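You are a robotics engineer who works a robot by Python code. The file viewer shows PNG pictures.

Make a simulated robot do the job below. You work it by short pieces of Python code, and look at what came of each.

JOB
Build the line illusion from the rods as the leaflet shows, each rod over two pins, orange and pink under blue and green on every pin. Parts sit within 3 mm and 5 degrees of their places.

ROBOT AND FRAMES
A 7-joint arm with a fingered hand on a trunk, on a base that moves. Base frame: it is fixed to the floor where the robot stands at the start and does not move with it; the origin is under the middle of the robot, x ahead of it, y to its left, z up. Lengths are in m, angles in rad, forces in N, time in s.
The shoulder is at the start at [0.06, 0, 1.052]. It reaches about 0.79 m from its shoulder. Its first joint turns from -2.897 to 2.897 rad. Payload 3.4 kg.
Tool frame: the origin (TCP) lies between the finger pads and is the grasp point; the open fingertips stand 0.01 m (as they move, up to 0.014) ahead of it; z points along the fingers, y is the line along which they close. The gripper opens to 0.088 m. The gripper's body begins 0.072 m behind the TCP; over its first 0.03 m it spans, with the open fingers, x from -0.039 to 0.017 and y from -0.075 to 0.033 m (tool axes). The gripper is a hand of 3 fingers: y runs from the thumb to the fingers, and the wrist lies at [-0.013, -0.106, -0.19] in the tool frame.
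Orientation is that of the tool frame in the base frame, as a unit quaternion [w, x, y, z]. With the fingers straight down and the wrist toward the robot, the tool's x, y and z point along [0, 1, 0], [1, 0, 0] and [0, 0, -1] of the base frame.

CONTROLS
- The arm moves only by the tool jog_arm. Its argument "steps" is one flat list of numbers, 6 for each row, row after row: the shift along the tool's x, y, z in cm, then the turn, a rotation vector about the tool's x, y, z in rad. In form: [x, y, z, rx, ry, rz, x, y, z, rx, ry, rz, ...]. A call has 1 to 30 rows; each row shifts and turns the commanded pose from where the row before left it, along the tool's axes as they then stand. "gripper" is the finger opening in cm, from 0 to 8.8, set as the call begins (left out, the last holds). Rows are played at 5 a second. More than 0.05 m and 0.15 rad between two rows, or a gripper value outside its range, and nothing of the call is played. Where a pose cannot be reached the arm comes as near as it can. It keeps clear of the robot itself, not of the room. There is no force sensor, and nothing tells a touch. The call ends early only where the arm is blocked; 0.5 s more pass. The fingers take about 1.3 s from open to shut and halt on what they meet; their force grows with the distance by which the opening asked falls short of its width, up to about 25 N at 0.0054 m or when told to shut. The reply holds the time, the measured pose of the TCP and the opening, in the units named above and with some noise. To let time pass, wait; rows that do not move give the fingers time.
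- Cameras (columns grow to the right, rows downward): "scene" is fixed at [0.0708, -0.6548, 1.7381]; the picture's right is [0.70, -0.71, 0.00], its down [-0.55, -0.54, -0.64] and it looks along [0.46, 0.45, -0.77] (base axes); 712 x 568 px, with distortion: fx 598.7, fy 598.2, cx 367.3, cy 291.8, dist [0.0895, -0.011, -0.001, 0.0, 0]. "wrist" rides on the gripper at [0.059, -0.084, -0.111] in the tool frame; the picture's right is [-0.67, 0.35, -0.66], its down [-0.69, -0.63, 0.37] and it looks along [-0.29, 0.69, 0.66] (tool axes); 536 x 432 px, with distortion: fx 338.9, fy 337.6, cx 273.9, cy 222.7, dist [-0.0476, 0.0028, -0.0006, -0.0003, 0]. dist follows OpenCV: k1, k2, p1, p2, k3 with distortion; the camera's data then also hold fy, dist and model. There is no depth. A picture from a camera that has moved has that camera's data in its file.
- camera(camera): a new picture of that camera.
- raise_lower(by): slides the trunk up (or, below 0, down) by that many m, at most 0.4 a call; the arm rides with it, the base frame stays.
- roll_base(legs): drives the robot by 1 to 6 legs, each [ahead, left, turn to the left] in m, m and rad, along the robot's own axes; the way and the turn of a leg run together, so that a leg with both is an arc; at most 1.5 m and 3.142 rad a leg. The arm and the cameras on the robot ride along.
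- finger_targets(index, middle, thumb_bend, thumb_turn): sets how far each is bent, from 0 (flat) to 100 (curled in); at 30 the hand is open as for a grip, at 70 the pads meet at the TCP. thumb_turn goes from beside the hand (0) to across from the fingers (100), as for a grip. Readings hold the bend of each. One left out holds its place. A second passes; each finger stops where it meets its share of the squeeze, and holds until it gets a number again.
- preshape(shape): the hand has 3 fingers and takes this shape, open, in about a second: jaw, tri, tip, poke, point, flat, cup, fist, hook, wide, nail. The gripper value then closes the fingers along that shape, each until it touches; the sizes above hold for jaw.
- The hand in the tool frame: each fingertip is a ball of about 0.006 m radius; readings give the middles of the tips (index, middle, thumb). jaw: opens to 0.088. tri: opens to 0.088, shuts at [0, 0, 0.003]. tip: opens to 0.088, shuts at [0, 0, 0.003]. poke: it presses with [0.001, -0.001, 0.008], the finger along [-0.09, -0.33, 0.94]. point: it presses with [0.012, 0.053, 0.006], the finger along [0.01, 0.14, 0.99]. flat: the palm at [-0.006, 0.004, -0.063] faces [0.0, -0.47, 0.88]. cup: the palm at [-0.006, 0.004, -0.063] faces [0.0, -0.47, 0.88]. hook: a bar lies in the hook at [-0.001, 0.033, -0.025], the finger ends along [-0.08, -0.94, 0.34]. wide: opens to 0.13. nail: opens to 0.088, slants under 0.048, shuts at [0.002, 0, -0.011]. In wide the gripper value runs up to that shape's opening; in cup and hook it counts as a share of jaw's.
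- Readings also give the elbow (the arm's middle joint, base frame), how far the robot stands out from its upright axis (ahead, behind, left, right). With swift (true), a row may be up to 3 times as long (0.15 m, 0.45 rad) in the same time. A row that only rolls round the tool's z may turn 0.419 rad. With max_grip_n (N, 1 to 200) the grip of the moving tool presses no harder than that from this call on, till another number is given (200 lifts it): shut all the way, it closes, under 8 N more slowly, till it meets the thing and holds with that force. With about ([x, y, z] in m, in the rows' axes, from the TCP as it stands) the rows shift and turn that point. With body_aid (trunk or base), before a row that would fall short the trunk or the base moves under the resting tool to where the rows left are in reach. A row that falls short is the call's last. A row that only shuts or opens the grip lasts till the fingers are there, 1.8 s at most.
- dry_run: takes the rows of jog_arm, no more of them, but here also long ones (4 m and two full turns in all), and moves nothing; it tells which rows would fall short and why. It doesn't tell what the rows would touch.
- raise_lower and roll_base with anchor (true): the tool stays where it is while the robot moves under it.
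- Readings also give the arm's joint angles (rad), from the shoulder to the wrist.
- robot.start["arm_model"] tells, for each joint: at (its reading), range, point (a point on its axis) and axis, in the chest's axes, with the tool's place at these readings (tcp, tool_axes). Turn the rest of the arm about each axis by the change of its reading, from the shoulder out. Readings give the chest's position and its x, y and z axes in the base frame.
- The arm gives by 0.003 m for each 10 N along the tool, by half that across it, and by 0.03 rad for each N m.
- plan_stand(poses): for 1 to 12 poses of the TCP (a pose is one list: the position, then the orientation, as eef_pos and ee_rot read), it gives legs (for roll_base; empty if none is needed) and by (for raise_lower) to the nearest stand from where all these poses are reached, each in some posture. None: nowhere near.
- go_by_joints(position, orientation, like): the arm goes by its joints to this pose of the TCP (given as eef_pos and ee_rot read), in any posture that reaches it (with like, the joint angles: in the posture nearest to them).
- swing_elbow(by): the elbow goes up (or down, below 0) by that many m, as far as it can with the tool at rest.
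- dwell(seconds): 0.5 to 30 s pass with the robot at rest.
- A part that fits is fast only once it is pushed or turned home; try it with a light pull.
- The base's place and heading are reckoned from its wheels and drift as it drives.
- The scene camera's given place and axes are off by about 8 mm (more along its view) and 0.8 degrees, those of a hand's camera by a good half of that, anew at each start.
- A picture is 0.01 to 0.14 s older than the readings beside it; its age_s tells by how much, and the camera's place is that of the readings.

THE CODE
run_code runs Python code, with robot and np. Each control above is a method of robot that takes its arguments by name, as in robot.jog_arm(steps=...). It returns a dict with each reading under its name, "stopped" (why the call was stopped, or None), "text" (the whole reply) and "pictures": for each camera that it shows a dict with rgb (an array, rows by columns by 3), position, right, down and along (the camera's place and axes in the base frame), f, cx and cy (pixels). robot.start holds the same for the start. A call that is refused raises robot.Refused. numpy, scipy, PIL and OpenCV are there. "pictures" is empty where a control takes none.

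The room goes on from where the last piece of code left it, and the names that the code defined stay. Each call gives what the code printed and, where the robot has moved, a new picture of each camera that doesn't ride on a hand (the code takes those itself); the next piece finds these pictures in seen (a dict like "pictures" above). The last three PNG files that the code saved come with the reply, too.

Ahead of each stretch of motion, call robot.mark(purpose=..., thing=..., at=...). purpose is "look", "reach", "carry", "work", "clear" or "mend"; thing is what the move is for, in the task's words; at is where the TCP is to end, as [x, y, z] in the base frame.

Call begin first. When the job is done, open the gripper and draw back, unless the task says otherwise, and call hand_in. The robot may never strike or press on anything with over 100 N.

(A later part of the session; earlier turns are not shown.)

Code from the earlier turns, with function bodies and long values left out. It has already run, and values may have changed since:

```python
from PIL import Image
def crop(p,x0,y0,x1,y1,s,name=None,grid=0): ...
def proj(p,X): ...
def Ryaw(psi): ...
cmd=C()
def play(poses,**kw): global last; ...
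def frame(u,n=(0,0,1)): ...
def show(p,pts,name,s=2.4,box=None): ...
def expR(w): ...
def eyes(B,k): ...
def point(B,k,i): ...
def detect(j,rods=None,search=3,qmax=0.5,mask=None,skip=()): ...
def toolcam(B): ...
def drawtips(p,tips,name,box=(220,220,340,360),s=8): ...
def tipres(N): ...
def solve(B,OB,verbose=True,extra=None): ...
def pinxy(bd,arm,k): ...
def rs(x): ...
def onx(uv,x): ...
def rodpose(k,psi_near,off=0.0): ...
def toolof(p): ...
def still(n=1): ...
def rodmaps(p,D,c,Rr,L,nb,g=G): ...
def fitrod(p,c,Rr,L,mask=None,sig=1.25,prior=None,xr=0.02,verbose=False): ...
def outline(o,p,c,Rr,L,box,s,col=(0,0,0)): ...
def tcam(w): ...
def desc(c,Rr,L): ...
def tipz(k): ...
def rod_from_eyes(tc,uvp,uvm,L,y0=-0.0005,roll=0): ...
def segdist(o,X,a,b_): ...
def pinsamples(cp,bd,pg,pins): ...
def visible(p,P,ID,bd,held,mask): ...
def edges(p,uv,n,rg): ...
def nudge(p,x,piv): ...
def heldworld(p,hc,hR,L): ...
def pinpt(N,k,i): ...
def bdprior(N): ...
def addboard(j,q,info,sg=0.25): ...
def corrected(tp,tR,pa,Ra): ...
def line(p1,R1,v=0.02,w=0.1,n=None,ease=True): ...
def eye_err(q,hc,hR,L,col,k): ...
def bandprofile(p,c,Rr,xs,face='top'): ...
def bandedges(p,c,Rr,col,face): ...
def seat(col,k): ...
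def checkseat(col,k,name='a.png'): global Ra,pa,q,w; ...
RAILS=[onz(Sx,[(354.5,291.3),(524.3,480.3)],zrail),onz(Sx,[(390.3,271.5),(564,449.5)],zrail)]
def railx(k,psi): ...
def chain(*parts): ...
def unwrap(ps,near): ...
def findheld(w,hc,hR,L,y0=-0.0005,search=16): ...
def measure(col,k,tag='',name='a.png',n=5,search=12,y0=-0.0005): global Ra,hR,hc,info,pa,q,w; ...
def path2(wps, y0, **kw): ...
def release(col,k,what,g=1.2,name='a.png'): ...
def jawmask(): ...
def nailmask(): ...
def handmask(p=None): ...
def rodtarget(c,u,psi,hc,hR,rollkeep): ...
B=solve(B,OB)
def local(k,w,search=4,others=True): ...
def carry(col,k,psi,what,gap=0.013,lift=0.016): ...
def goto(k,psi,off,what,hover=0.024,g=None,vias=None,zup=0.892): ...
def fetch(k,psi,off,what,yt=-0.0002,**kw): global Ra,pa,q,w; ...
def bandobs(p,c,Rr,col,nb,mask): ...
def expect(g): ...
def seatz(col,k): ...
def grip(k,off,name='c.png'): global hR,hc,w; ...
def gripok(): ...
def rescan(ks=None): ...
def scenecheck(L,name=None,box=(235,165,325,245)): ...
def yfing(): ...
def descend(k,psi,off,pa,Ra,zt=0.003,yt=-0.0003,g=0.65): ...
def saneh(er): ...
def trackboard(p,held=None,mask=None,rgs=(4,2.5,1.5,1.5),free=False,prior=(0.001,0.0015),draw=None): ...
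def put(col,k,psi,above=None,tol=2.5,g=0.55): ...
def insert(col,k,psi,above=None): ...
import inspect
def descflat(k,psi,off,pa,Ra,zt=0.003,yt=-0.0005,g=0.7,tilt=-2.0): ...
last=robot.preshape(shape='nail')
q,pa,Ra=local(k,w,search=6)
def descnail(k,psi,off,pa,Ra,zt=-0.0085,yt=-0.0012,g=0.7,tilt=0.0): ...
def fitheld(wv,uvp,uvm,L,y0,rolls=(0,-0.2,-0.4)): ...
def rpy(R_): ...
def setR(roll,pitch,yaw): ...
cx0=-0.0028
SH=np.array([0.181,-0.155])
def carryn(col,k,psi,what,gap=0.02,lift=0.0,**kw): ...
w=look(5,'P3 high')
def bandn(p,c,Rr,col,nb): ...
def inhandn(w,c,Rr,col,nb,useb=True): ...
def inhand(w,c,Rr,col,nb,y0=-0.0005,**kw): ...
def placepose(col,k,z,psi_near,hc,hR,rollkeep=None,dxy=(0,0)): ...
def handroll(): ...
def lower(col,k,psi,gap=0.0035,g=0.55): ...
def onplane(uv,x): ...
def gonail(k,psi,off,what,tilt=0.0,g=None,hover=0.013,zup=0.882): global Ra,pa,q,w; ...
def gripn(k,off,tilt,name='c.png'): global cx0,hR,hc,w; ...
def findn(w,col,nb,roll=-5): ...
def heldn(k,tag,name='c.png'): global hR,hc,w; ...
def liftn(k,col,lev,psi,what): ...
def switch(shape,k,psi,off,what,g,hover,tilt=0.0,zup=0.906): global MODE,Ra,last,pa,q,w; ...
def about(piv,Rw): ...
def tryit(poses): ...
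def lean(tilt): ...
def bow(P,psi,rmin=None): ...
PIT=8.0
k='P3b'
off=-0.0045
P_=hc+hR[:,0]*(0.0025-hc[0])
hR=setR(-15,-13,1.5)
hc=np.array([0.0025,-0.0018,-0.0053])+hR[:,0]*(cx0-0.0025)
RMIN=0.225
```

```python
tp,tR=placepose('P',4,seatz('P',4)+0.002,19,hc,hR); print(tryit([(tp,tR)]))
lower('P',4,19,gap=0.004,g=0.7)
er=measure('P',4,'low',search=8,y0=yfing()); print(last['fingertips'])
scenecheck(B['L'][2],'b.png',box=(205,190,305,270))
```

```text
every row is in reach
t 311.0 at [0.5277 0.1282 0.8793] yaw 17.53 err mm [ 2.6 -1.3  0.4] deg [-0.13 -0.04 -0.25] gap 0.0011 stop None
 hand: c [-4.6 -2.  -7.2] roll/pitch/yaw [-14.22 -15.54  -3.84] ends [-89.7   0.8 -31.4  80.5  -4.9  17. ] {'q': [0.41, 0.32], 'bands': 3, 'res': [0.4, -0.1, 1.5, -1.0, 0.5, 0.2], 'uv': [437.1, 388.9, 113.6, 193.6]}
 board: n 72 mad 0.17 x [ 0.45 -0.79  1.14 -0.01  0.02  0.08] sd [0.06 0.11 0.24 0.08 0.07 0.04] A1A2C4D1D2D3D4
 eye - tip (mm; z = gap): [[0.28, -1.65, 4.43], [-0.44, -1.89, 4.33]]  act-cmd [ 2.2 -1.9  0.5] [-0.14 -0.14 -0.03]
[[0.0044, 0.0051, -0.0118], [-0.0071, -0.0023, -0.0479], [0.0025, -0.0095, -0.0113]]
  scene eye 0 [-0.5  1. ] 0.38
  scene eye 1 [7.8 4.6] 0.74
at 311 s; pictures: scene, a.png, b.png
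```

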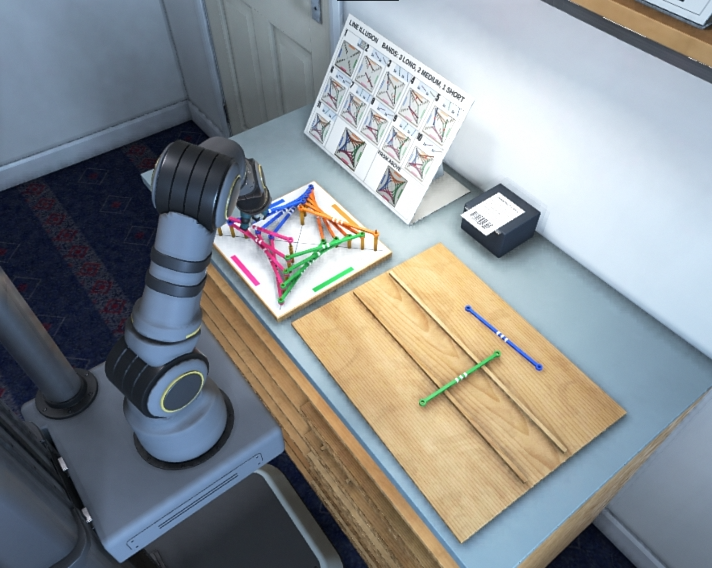

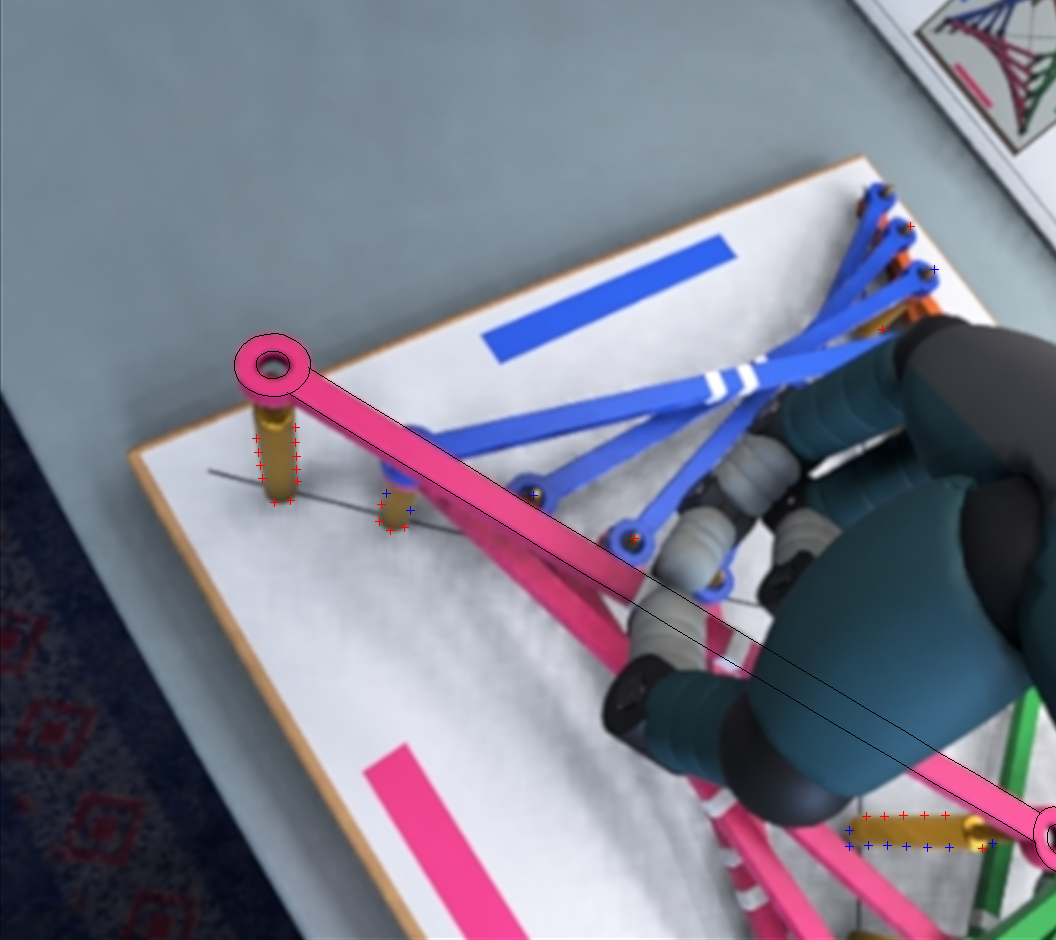

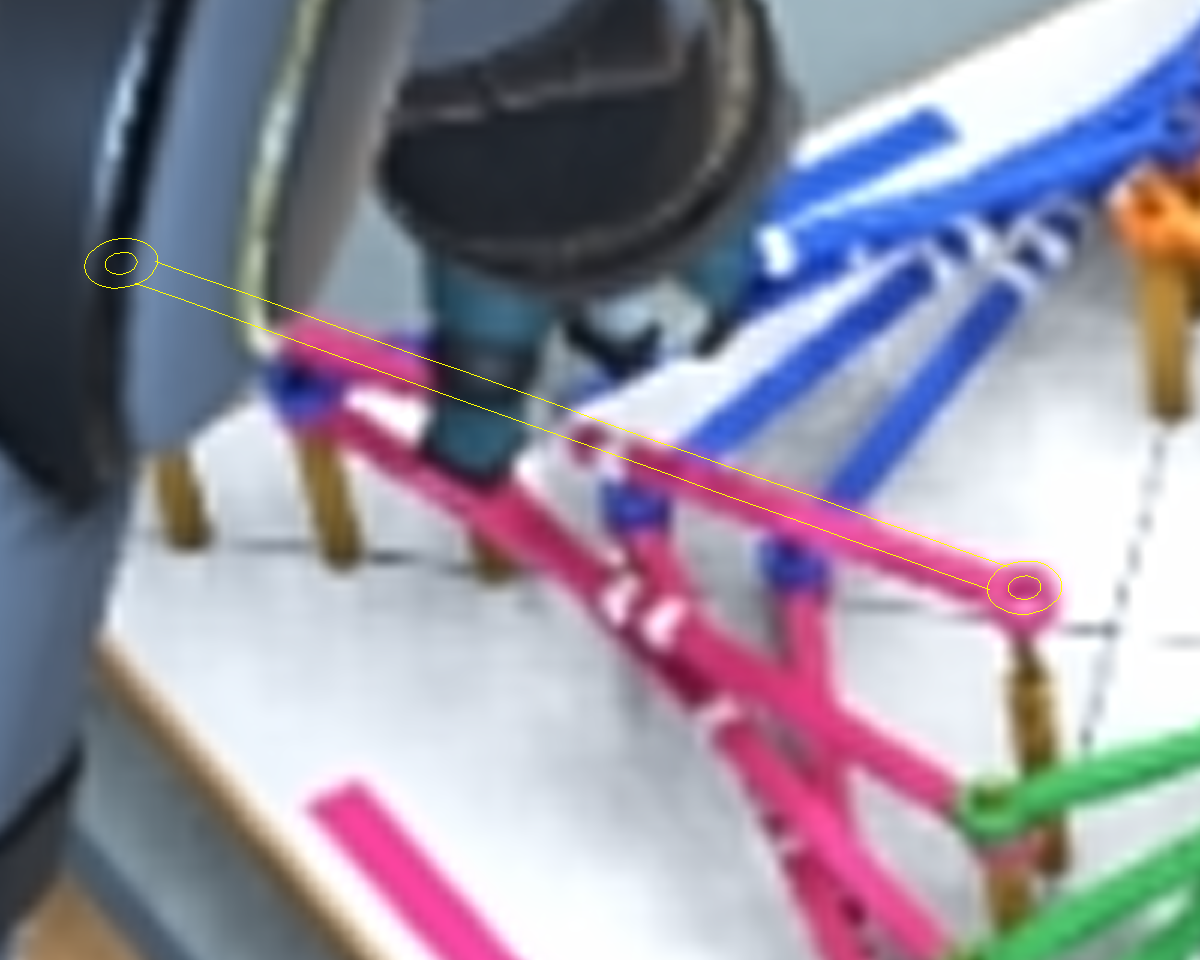

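```python
insert('P',4,19,above=0.004); er=measure('P',4,'in',search=8,y0=yfing()); print(last['fingertips'])
box=(60,110,480,432); o=crop(w,*box,2.6); Image.fromarray(o).save('a.png')
```

```text
t 312.2 at [0.5289 0.1307 0.8641] yaw 17.52 err mm [ 3.7 -0.3 -0.2] deg [ 0.05 -0.17 -0.13] gap 0.0014 stop None
 hand: c [-4.8 -1.9 -7.1] roll/pitch/yaw [-14.89 -17.04  -3.67] ends [-89.3   0.2 -33.4  79.7  -4.1  19.3] {'q': [0.44, 0.52], 'bands': 3, 'res': [0.0, 0.1, 1.9, -0.7, 0.5, -0.1], 'uv': [440.6, 389.4, 114.5, 196.1]}
 board: n 64 mad 0.16 x [ 0.   -0.49  1.05  0.03 -0.   -0.03] sd [0.05 0.1  0.17 0.07 0.06 0.04] A1A2A3C4D2D3D4
 eye - tip (mm; z = gap): [[0.45, 0.41, -8.64], [0.37, 0.32, -13.48]]  act-cmd [ 2.6 -1.1 -0.1] [-0.13 -0.18  0.06]
[[0.0044, 0.0051, -0.0118], [-0.0069, -0.002, -0.0472], [0.0025, -0.0095, -0.0113]]
at 312 s; pictures: scene, a.png
```

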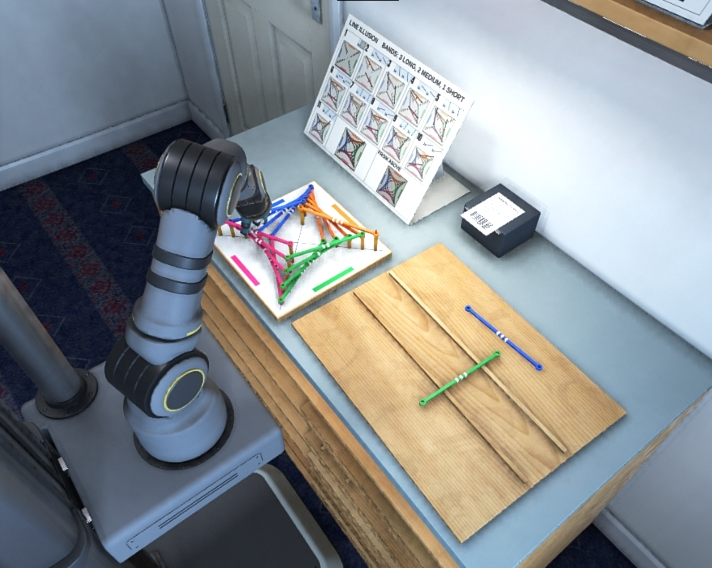

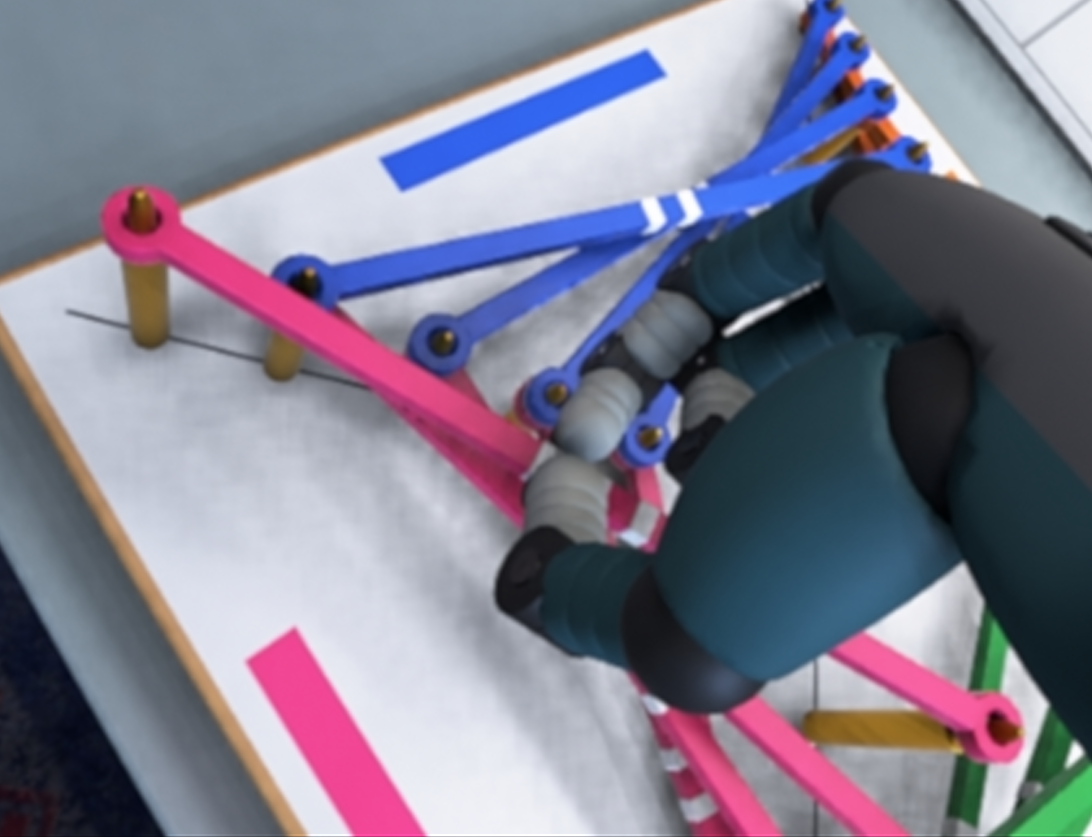

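```python
release('P',4,'long pink rod',g=1.25,name='b.png'); rescan()
box=(60,110,480,432); o=crop(w,*box,2.6); e=seat('P',4); outline(o,q,e.mean(0),frame(e[1]-e[0]),B['L'][2],box,2.6); Image.fromarray(o).save('b.png')
c,ps=rodpose('B3a',-5,-0.0045); print(c,ps,((eyes(B,'G3a')-c)@Ryaw(ps)*1000).round(1),[( (r_-c)@Ryaw(ps)*1000).round(0) for r_ in RAILS[1]])
```

```text
t 313.4 at [0.529  0.1307 0.8641] yaw 17.52 err mm [ 3.8 -0.3 -0.2] deg [ 0.05 -0.17 -0.13] gap 0.0119 stop None
 seat: eye offsets across the sight, mm [([0.6, -0.5], 0.58), ([-0.0, -0.7], 0.53)] board n 68 mad 0.15
G3a 0.3; B3a 0.2; 
[ 0.7201 -0.3782  0.8108] -4.915175259804627 [[ -11.9 -218.6   -8.1]
 [ -27.6  -42.2   -8.1]] [array([250., -57.,  -6.]), array([-223.,  -98.,   -6.])]
at 313 s; pictures: scene, b.png
```

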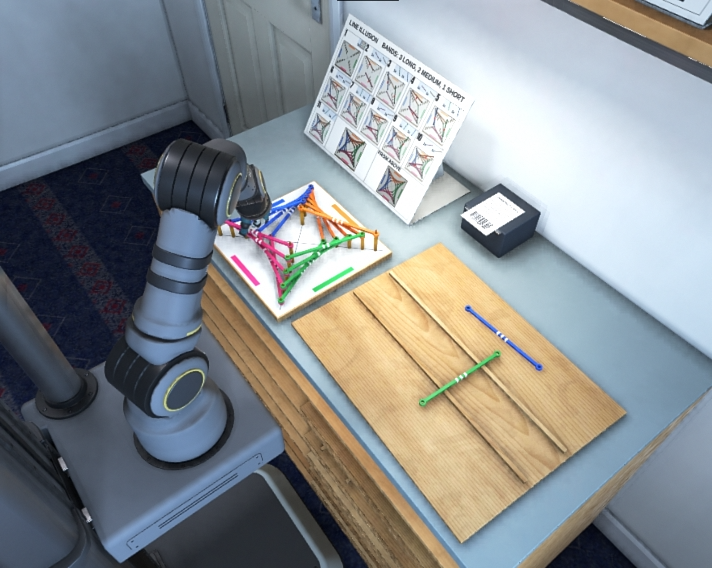

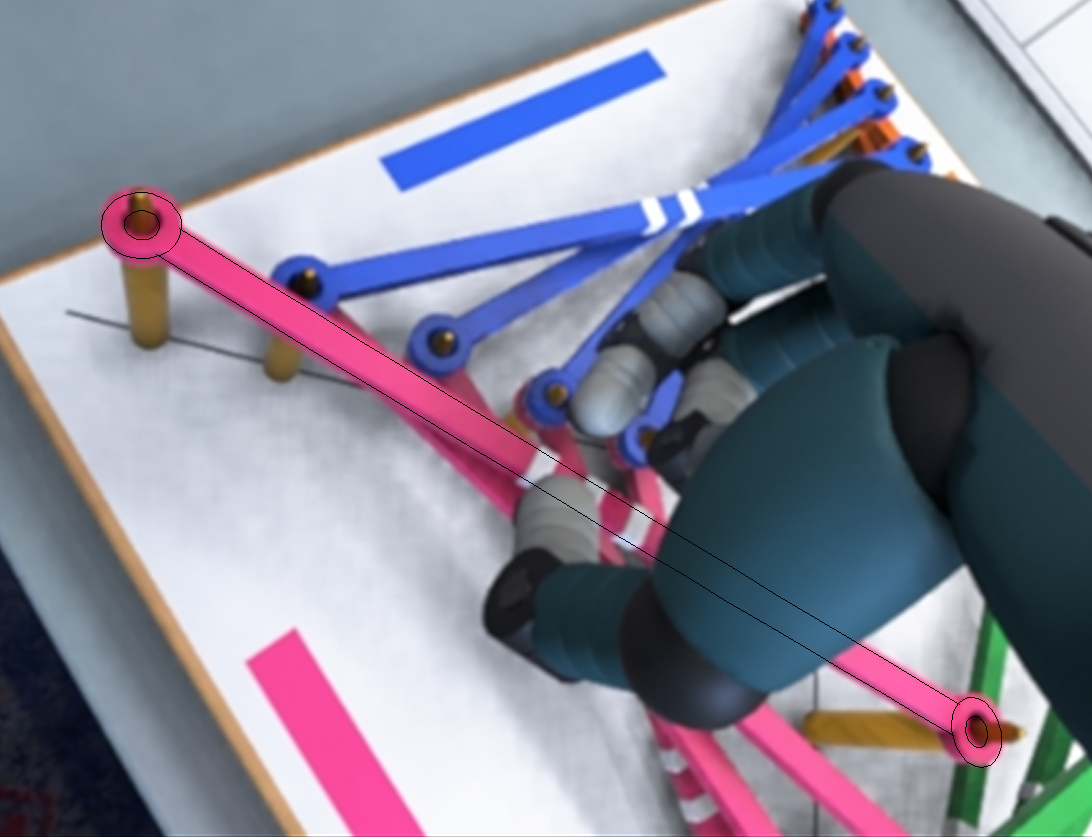

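```python
PIT=0.0; RMIN=0.28; k='B3a'; off=-0.0045
gonail(k,-5,off,'long blue rod',tilt=4.0,zup=0.89)
```

```text
t 317.6 at [ 0.7229 -0.3798  0.8247] yaw -4.88 err mm [ 2.8 -1.6  0.9] deg [-0.24  0.15  0.06] gap 0.0128 stop None
 local: [(('G3a', 1), [0.2, 1.3]), (('B3a', 0), [0.0, -0.0]), (('B3a', 1), [-0.1, -0.1])] 3 rod in tool [ 86.2  -1.8  14.4 -90.9  -1.8  14.9] act-cmd [ 2.7 -2.4  1.4]
[[0.0028, 0.0133, -0.0108], [-0.0071, -0.0029, -0.04], [0.0017, -0.0127, -0.0116]] 4.000000000000001
at 318 s; pictures: scene, c.png
```

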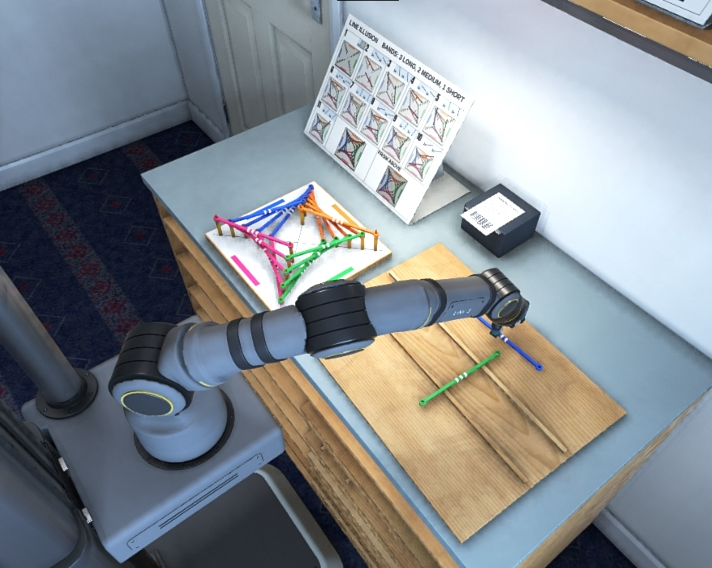

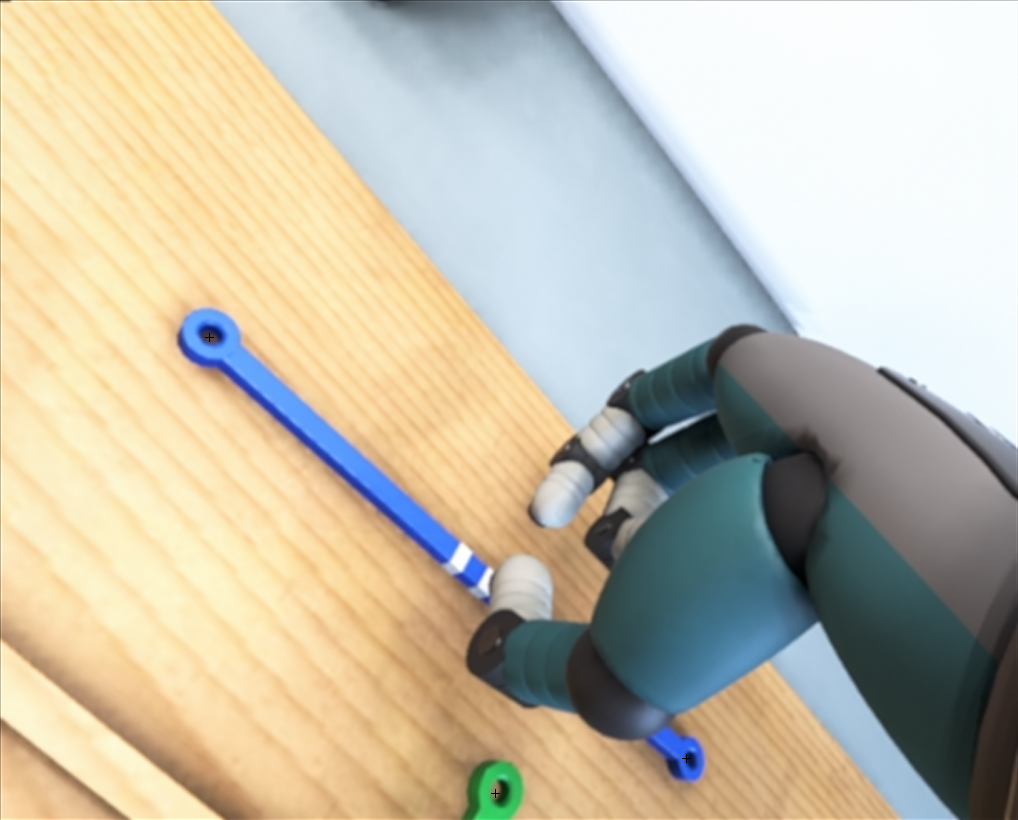

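```python
descnail(k,-5,off,pa,Ra,zt=-0.0085,yt=-0.0012,tilt=4.0,g=0.7)
play(still(1),gripper=0,max_grip_n=5); gripn(k,off,4.0,name='b.png')
P_=hc+hR[:,0]*(0.0025-hc[0]); print(P_)
assert abs(P_[2]+0.0072)<0.0015 and abs(P_[1]+0.0012)<0.002
liftn(k,'B',4,56,'long blue rod')
```

```text
t 318.8 at [ 0.7215 -0.3777  0.8035] yaw -4.87 err mm [ 3.  -1.3  2.3] deg [-0.16  0.06  0.05] gap 0.0129 stop None
t 320.2 at [ 0.7219 -0.3777  0.8032] yaw -4.87 err mm [ 3.4 -1.3  2. ] deg [-0.16  0.06  0.05] gap 0.0053 stop None
 grip: c [-4.  -1.  -8.1] roll/pitch/yaw [-3.5   0.2   0.59] ends [-92.6  -1.9  -7.8  84.5  -0.1  -8.4] [(0, 0.18), (1, 0.16)] free fit [-4.4 -1.9 -9.2] bands [-0.16, -0.06, 0.05] [[0.003, 0.0075, -0.0111], [-0.0075, -0.002, -0.0447], [0.0017, -0.0081, -0.0123]]
[ 0.0025 -0.0009 -0.0081]
t 322.0 at [ 0.7207 -0.3774  0.8329] yaw -4.88 err mm [ 2.2 -1.  -0.3] deg [-0.24  0.15  0.05] gap 0.0026 stop None
 coarse 0.9 (np.float64(-18.0), np.float64(-1.25))
 lift: c [-3.9 -0.9 -6.4] roll/pitch/yaw [ -9.53 -17.43  -1.77] ends [-88.3  -0.5 -33.1  80.6  -1.4  20.2] [ -9.6 -17.5  -0.3] {'q': [0.27, 0.2], 'bands': 3, 'res': [0.3, -0.1, 2.3, -0.3, 0.1, -0.1], 'uv': [438.8, 389.8, 116.4, 192.2]} [[0.0031, 0.0059, -0.0111], [-0.0073, -0.0027, -0.0438], [0.0027, -0.0065, -0.0126]]
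at 322 s; pictures: scene, b.png, c.png
```

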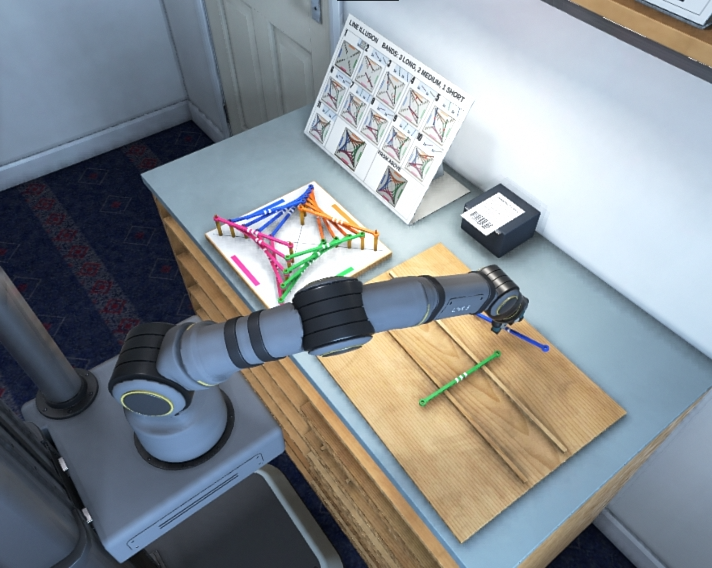

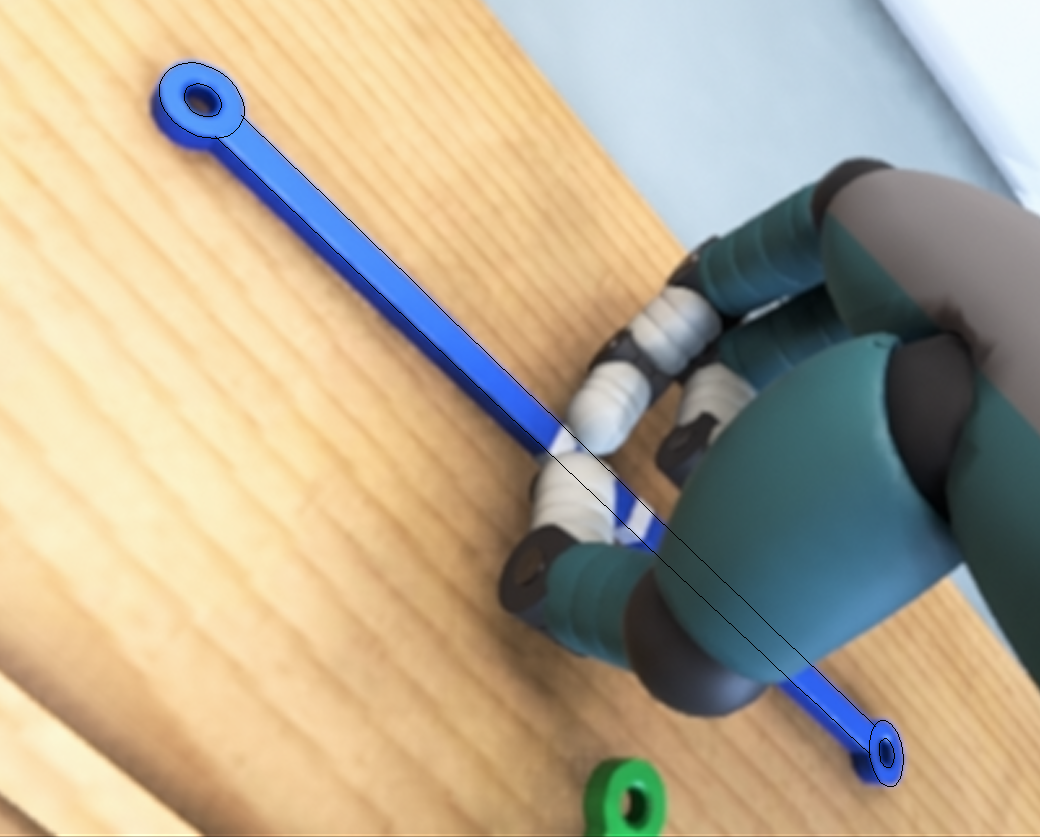

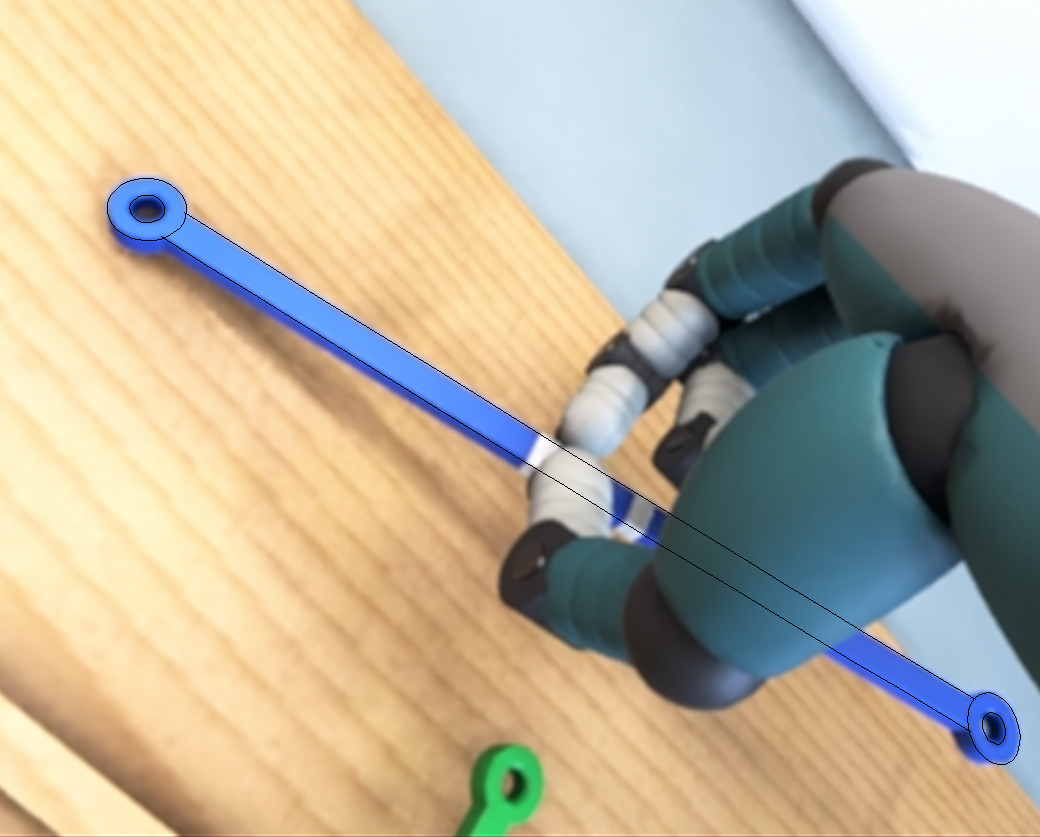

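```python
p0=cmd.p.copy(); R0=cmd.R.copy()
play([(p0+np.array([-0.002,0.008,0.022])*[a*a,a*a,a],R0@expR([np.radians(2*a),np.radians(15*a),0])) for a in (0.33,0.68,1.0)],max_grip_n=5)
exec(inspect.getsource(findn).replace("np.arange(-20,10.1,1.0)","np.arange(-32,5.1,1.0)"))
heldn(k,'lift2')
```

```text
t 323.2 at [ 0.7177 -0.368   0.8555] yaw -4.76 err mm [1.2 0.4 0.3] deg [ 0.14  0.13 -0.12] gap 0.001 stop None
 coarse 0.79 (np.float64(-18.0), np.float64(-1.25))
 lift2: c [-3.6 -1.2 -6.2] roll/pitch/yaw [-12.75 -19.12  -3.02] ends [-87.2   0.1 -35.4  79.9  -2.5  23.1] [-12.7 -19.3  -0.9] {'q': [0.18, 0.17], 'bands': 3, 'res': [0.8, -0.3, 2.6, -0.1, -0.0, -0.3], 'uv': [442.3, 387.2, 113.6, 197.5]} [[0.0031, 0.0059, -0.0111], [-0.0071, -0.0022, -0.048], [0.003, -0.0068, -0.0114]]
at 323 s; pictures: scene, c.png
```

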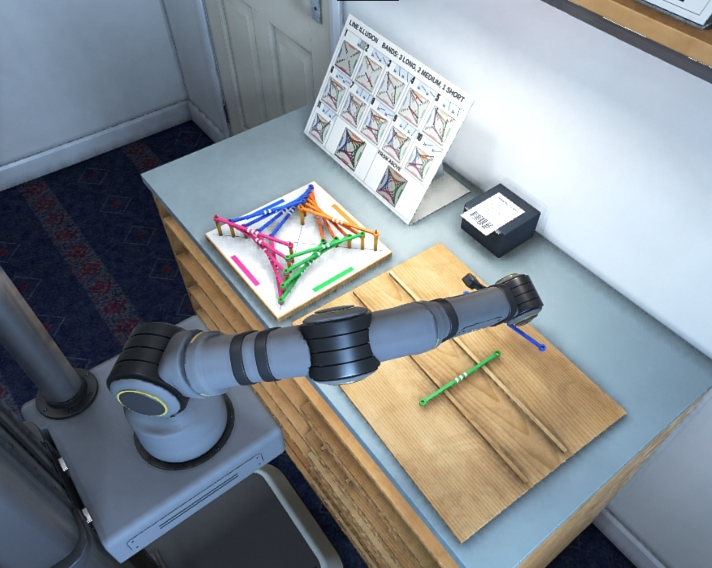

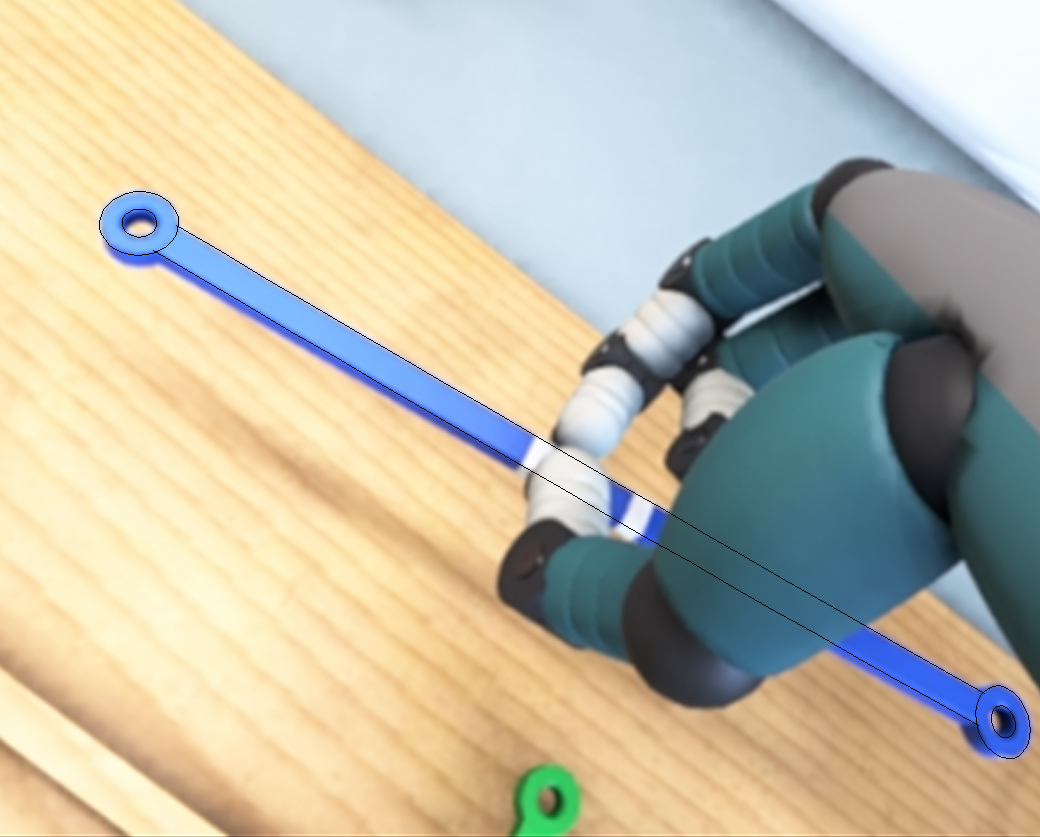

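```python
hR=setR(-14,-20,-0.9); hc=np.array([0.0025,-0.0013,-0.0043])+hR[:,0]*(cx0-0.0025)
carryn('B',4,56,'long blue rod',gap=0.016)
heldn(k,'high',name='b.png'); er=measure('B',4,'high',search=0,y0=yfing())
```

```text
t 327.3 at [0.5708 0.1599 0.8923] yaw 55.26 err mm [ 2.4 -1.   0.3] deg [-0.22  0.04 -0.13] gap 0.001 stop None
 coarse 0.96 (np.float64(-19.0), np.float64(-0.5))
 high: c [-3.7 -1.1 -6.2] roll/pitch/yaw [-15.25 -19.19  -3.01] ends [-87.3  -0.4 -35.5  79.8  -1.7  23.2] [-15.3 -19.4  -0.4] {'q': [0.44, 0.28], 'bands': 3, 'res': [0.6, -0.1, 2.7, -0.2, 0.2, -0.4], 'uv': [442.6, 388.3, 115.1, 196.7]} [[0.0031, 0.0059, -0.0111], [-0.0071, -0.0022, -0.048], [0.003, -0.0068, -0.0114]]
 hand: c [-3.7 -1.1 -6.2] roll/pitch/yaw [-15.06 -19.19  -2.98] ends [-87.3  -0.4 -35.5  79.8  -1.7  23.2] {'q': [0.44, 0.29], 'bands': 3, 'res': [0.6, -0.1, 2.7, -0.3, 0.2, -0.4], 'uv': [442.6, 388.3, 115.1, 196.7]}
 board: n 46 mad 0.23 x [-0.47  0.14  0.88  0.    0.05 -0.06] sd [0.12 0.09 0.14 0.07 0.08 0.04] A3A4D0D1D2D3D4
 eye - tip (mm; z = gap): [[2.11, -0.92, 14.88], [3.46, 1.08, 16.56]]  act-cmd [2.8 0.  0.1] [-0.06  0.02 -0.23]
at 327 s; pictures: scene, b.png, a.png
```

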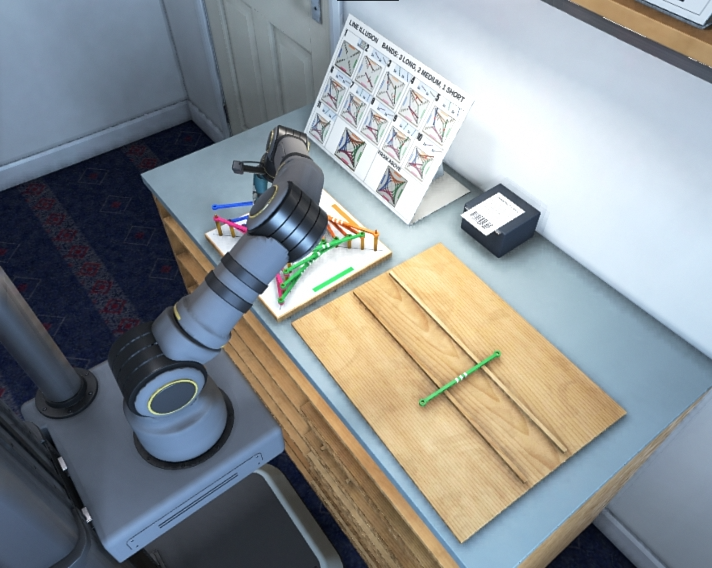

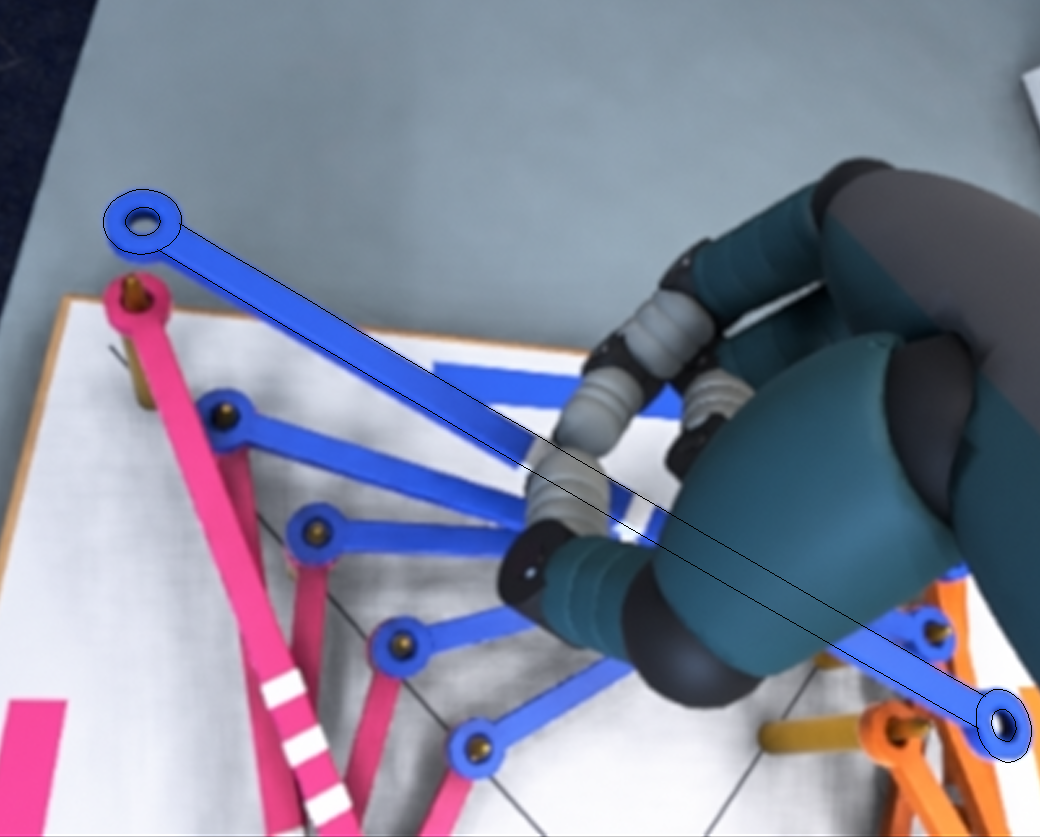

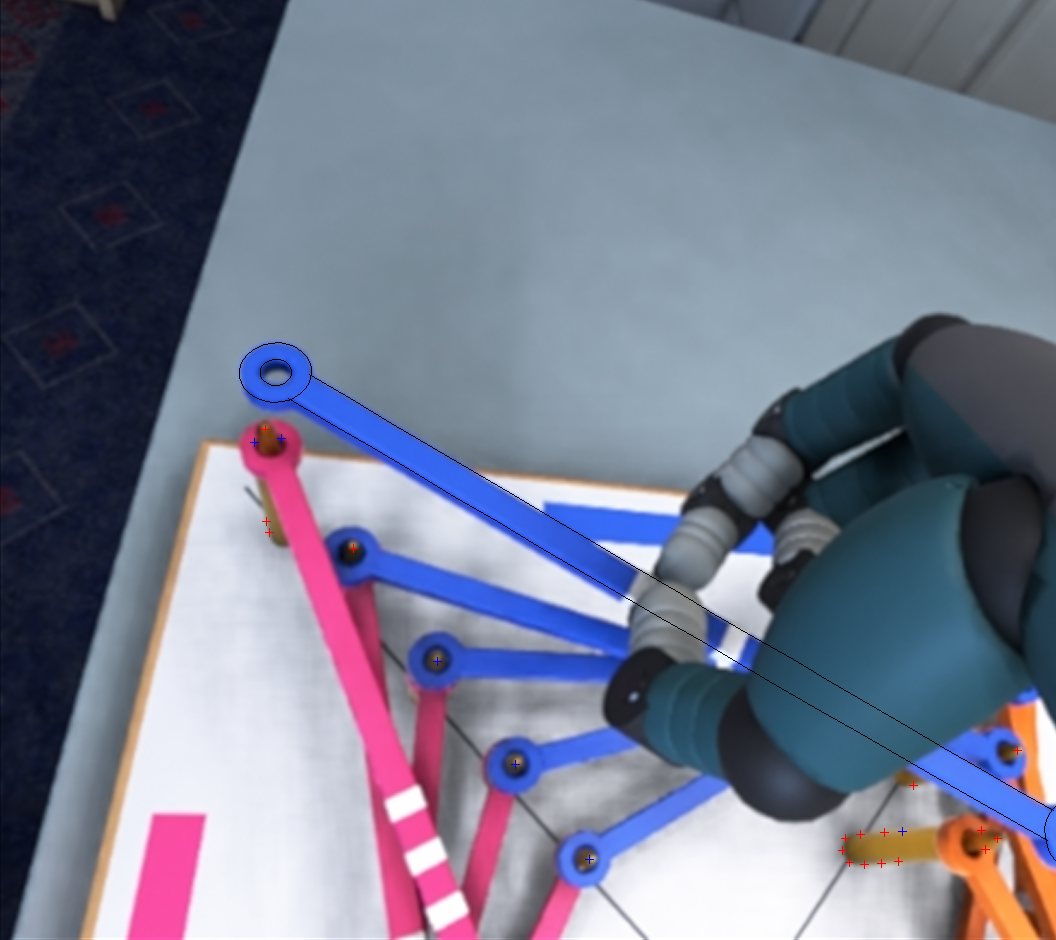

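```python
lower('B',4,56,gap=0.004,g=0.8)
er=measure('B',4,'low',search=8,y0=yfing()); print(last['fingertips'])
box=(60,130,480,432); o=show(q,[(u_,(255,255,0)) for a in 'AD' for kk in range(5) for u_ in proj(q,np.r_[pinxy(B['bd'],a,kk),tipz(kk)])],None,2.8,box); Image.fromarray(o).save('a.png')
scenecheck(B['L'][2],'b.png',box=(200,190,260,240))
```

```text
t 328.2 at [0.5691 0.1602 0.8806] yaw 55.81 err mm [ 3.3 -0.6  0.4] deg [ 0.13  0.   -0.26] gap 0.001 stop None
 hand: c [-3.6 -1.2 -6.3] roll/pitch/yaw [-14.74 -19.14  -2.89] ends [-87.2  -0.6 -35.6  79.9  -1.7  22.9] {'q': [0.42, 0.34], 'bands': 3, 'res': [0.8, -0.2, 2.5, -0.3, 0.1, -0.2], 'uv': [442.7, 388.5, 114.9, 196.3]}
 board: n 32 mad 0.30 x [-0.94  1.05 -0.7   0.01  0.06 -0.09] sd [0.14 0.11 0.25 0.08 0.08 0.05] A4D0D1D2D3D4
 eye - tip (mm; z = gap): [[0.07, -0.57, 4.52], [0.41, -0.04, 4.8]]  act-cmd [ 2.8 -0.3  0.6] [ 0.05  0.   -0.37]
[[0.0031, 0.0059, -0.0111], [-0.0071, -0.0022, -0.048], [0.003, -0.0068, -0.0114]]
  scene eye 0 [ 2.2 -0.3] 0.92
  scene eye 1 [0.8 1.4] 0.29
at 328 s; pictures: scene, a.png, b.png
```

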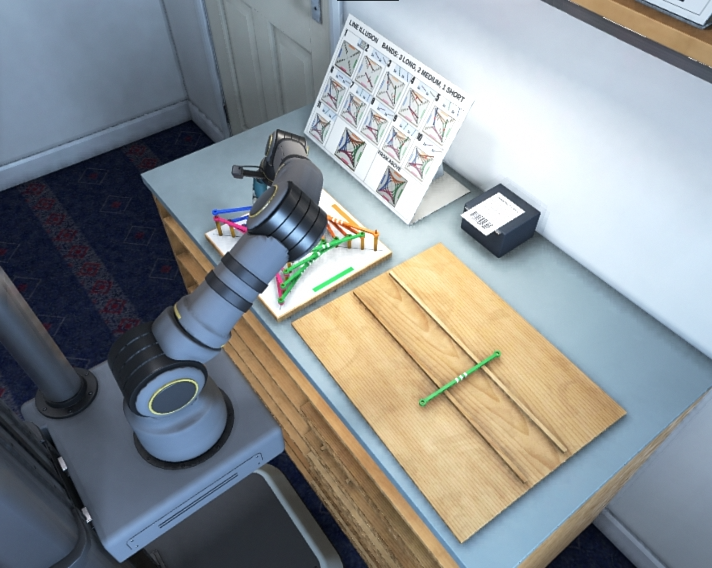

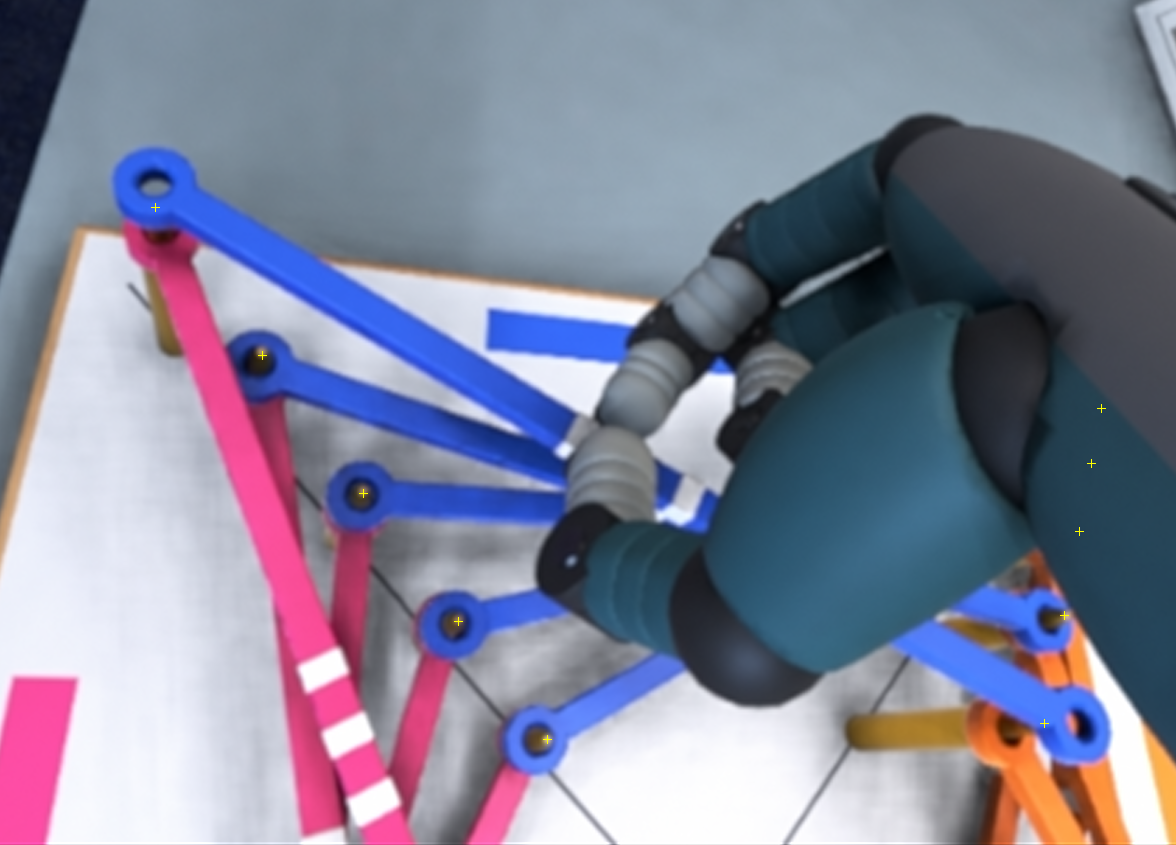

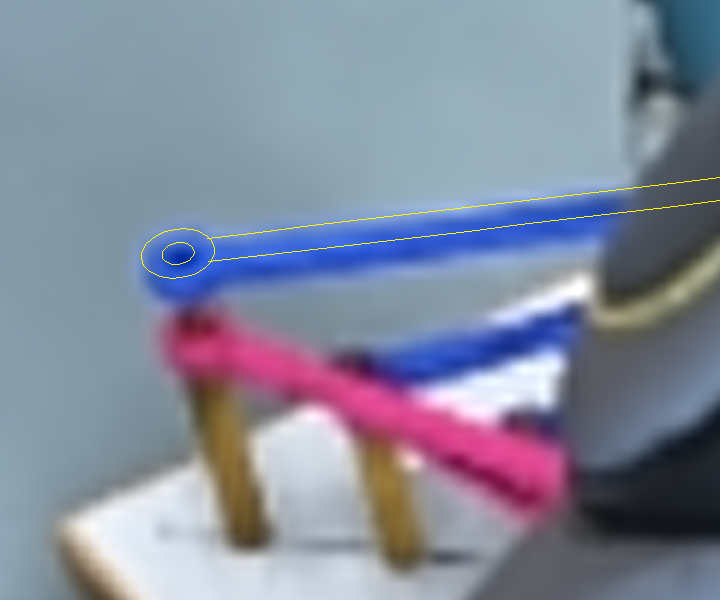

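```python
insert('B',4,56,above=0.002); er=measure('B',4,'in',search=8,y0=yfing()); print(last['fingertips'])
Image.fromarray(crop(w,60,130,480,432,2.8)).save('a.png')
```

```text
t 329.1 at [0.5687 0.1606 0.8685] yaw 55.81 err mm [ 3.  -0.4  1. ] deg [ 0.13  0.   -0.4 ] gap 0.001 stop None
 hand: c [-3.5 -1.3 -6.5] roll/pitch/yaw [-14.06 -19.    -2.89] ends [-87.1  -0.5 -35.6  80.1  -2.1  22.6] {'q': [0.42, 0.47], 'bands': 3, 'res': [1.1, -0.4, 2.3, -0.5, 0.1, -0.1], 'uv': [442.6, 388.3, 114.3, 196.1]}
 board: n 34 mad 0.34 x [-0.61 -0.14  0.5  -0.02  0.08 -0.15] sd [0.12 0.1  0.24 0.08 0.08 0.05] A3A4D0D1D2D3D4
 eye - tip (mm; z = gap): [[0.11, -0.16, -8.0], [0.36, 0.23, -7.24]]  act-cmd [ 3.1 -0.2  0.8] [ 0.07 -0.02 -0.55]
[[0.0031, 0.0059, -0.0111], [-0.0071, -0.0022, -0.048], [0.003, -0.0068, -0.0114]]
at 329 s; pictures: scene, a.png
```

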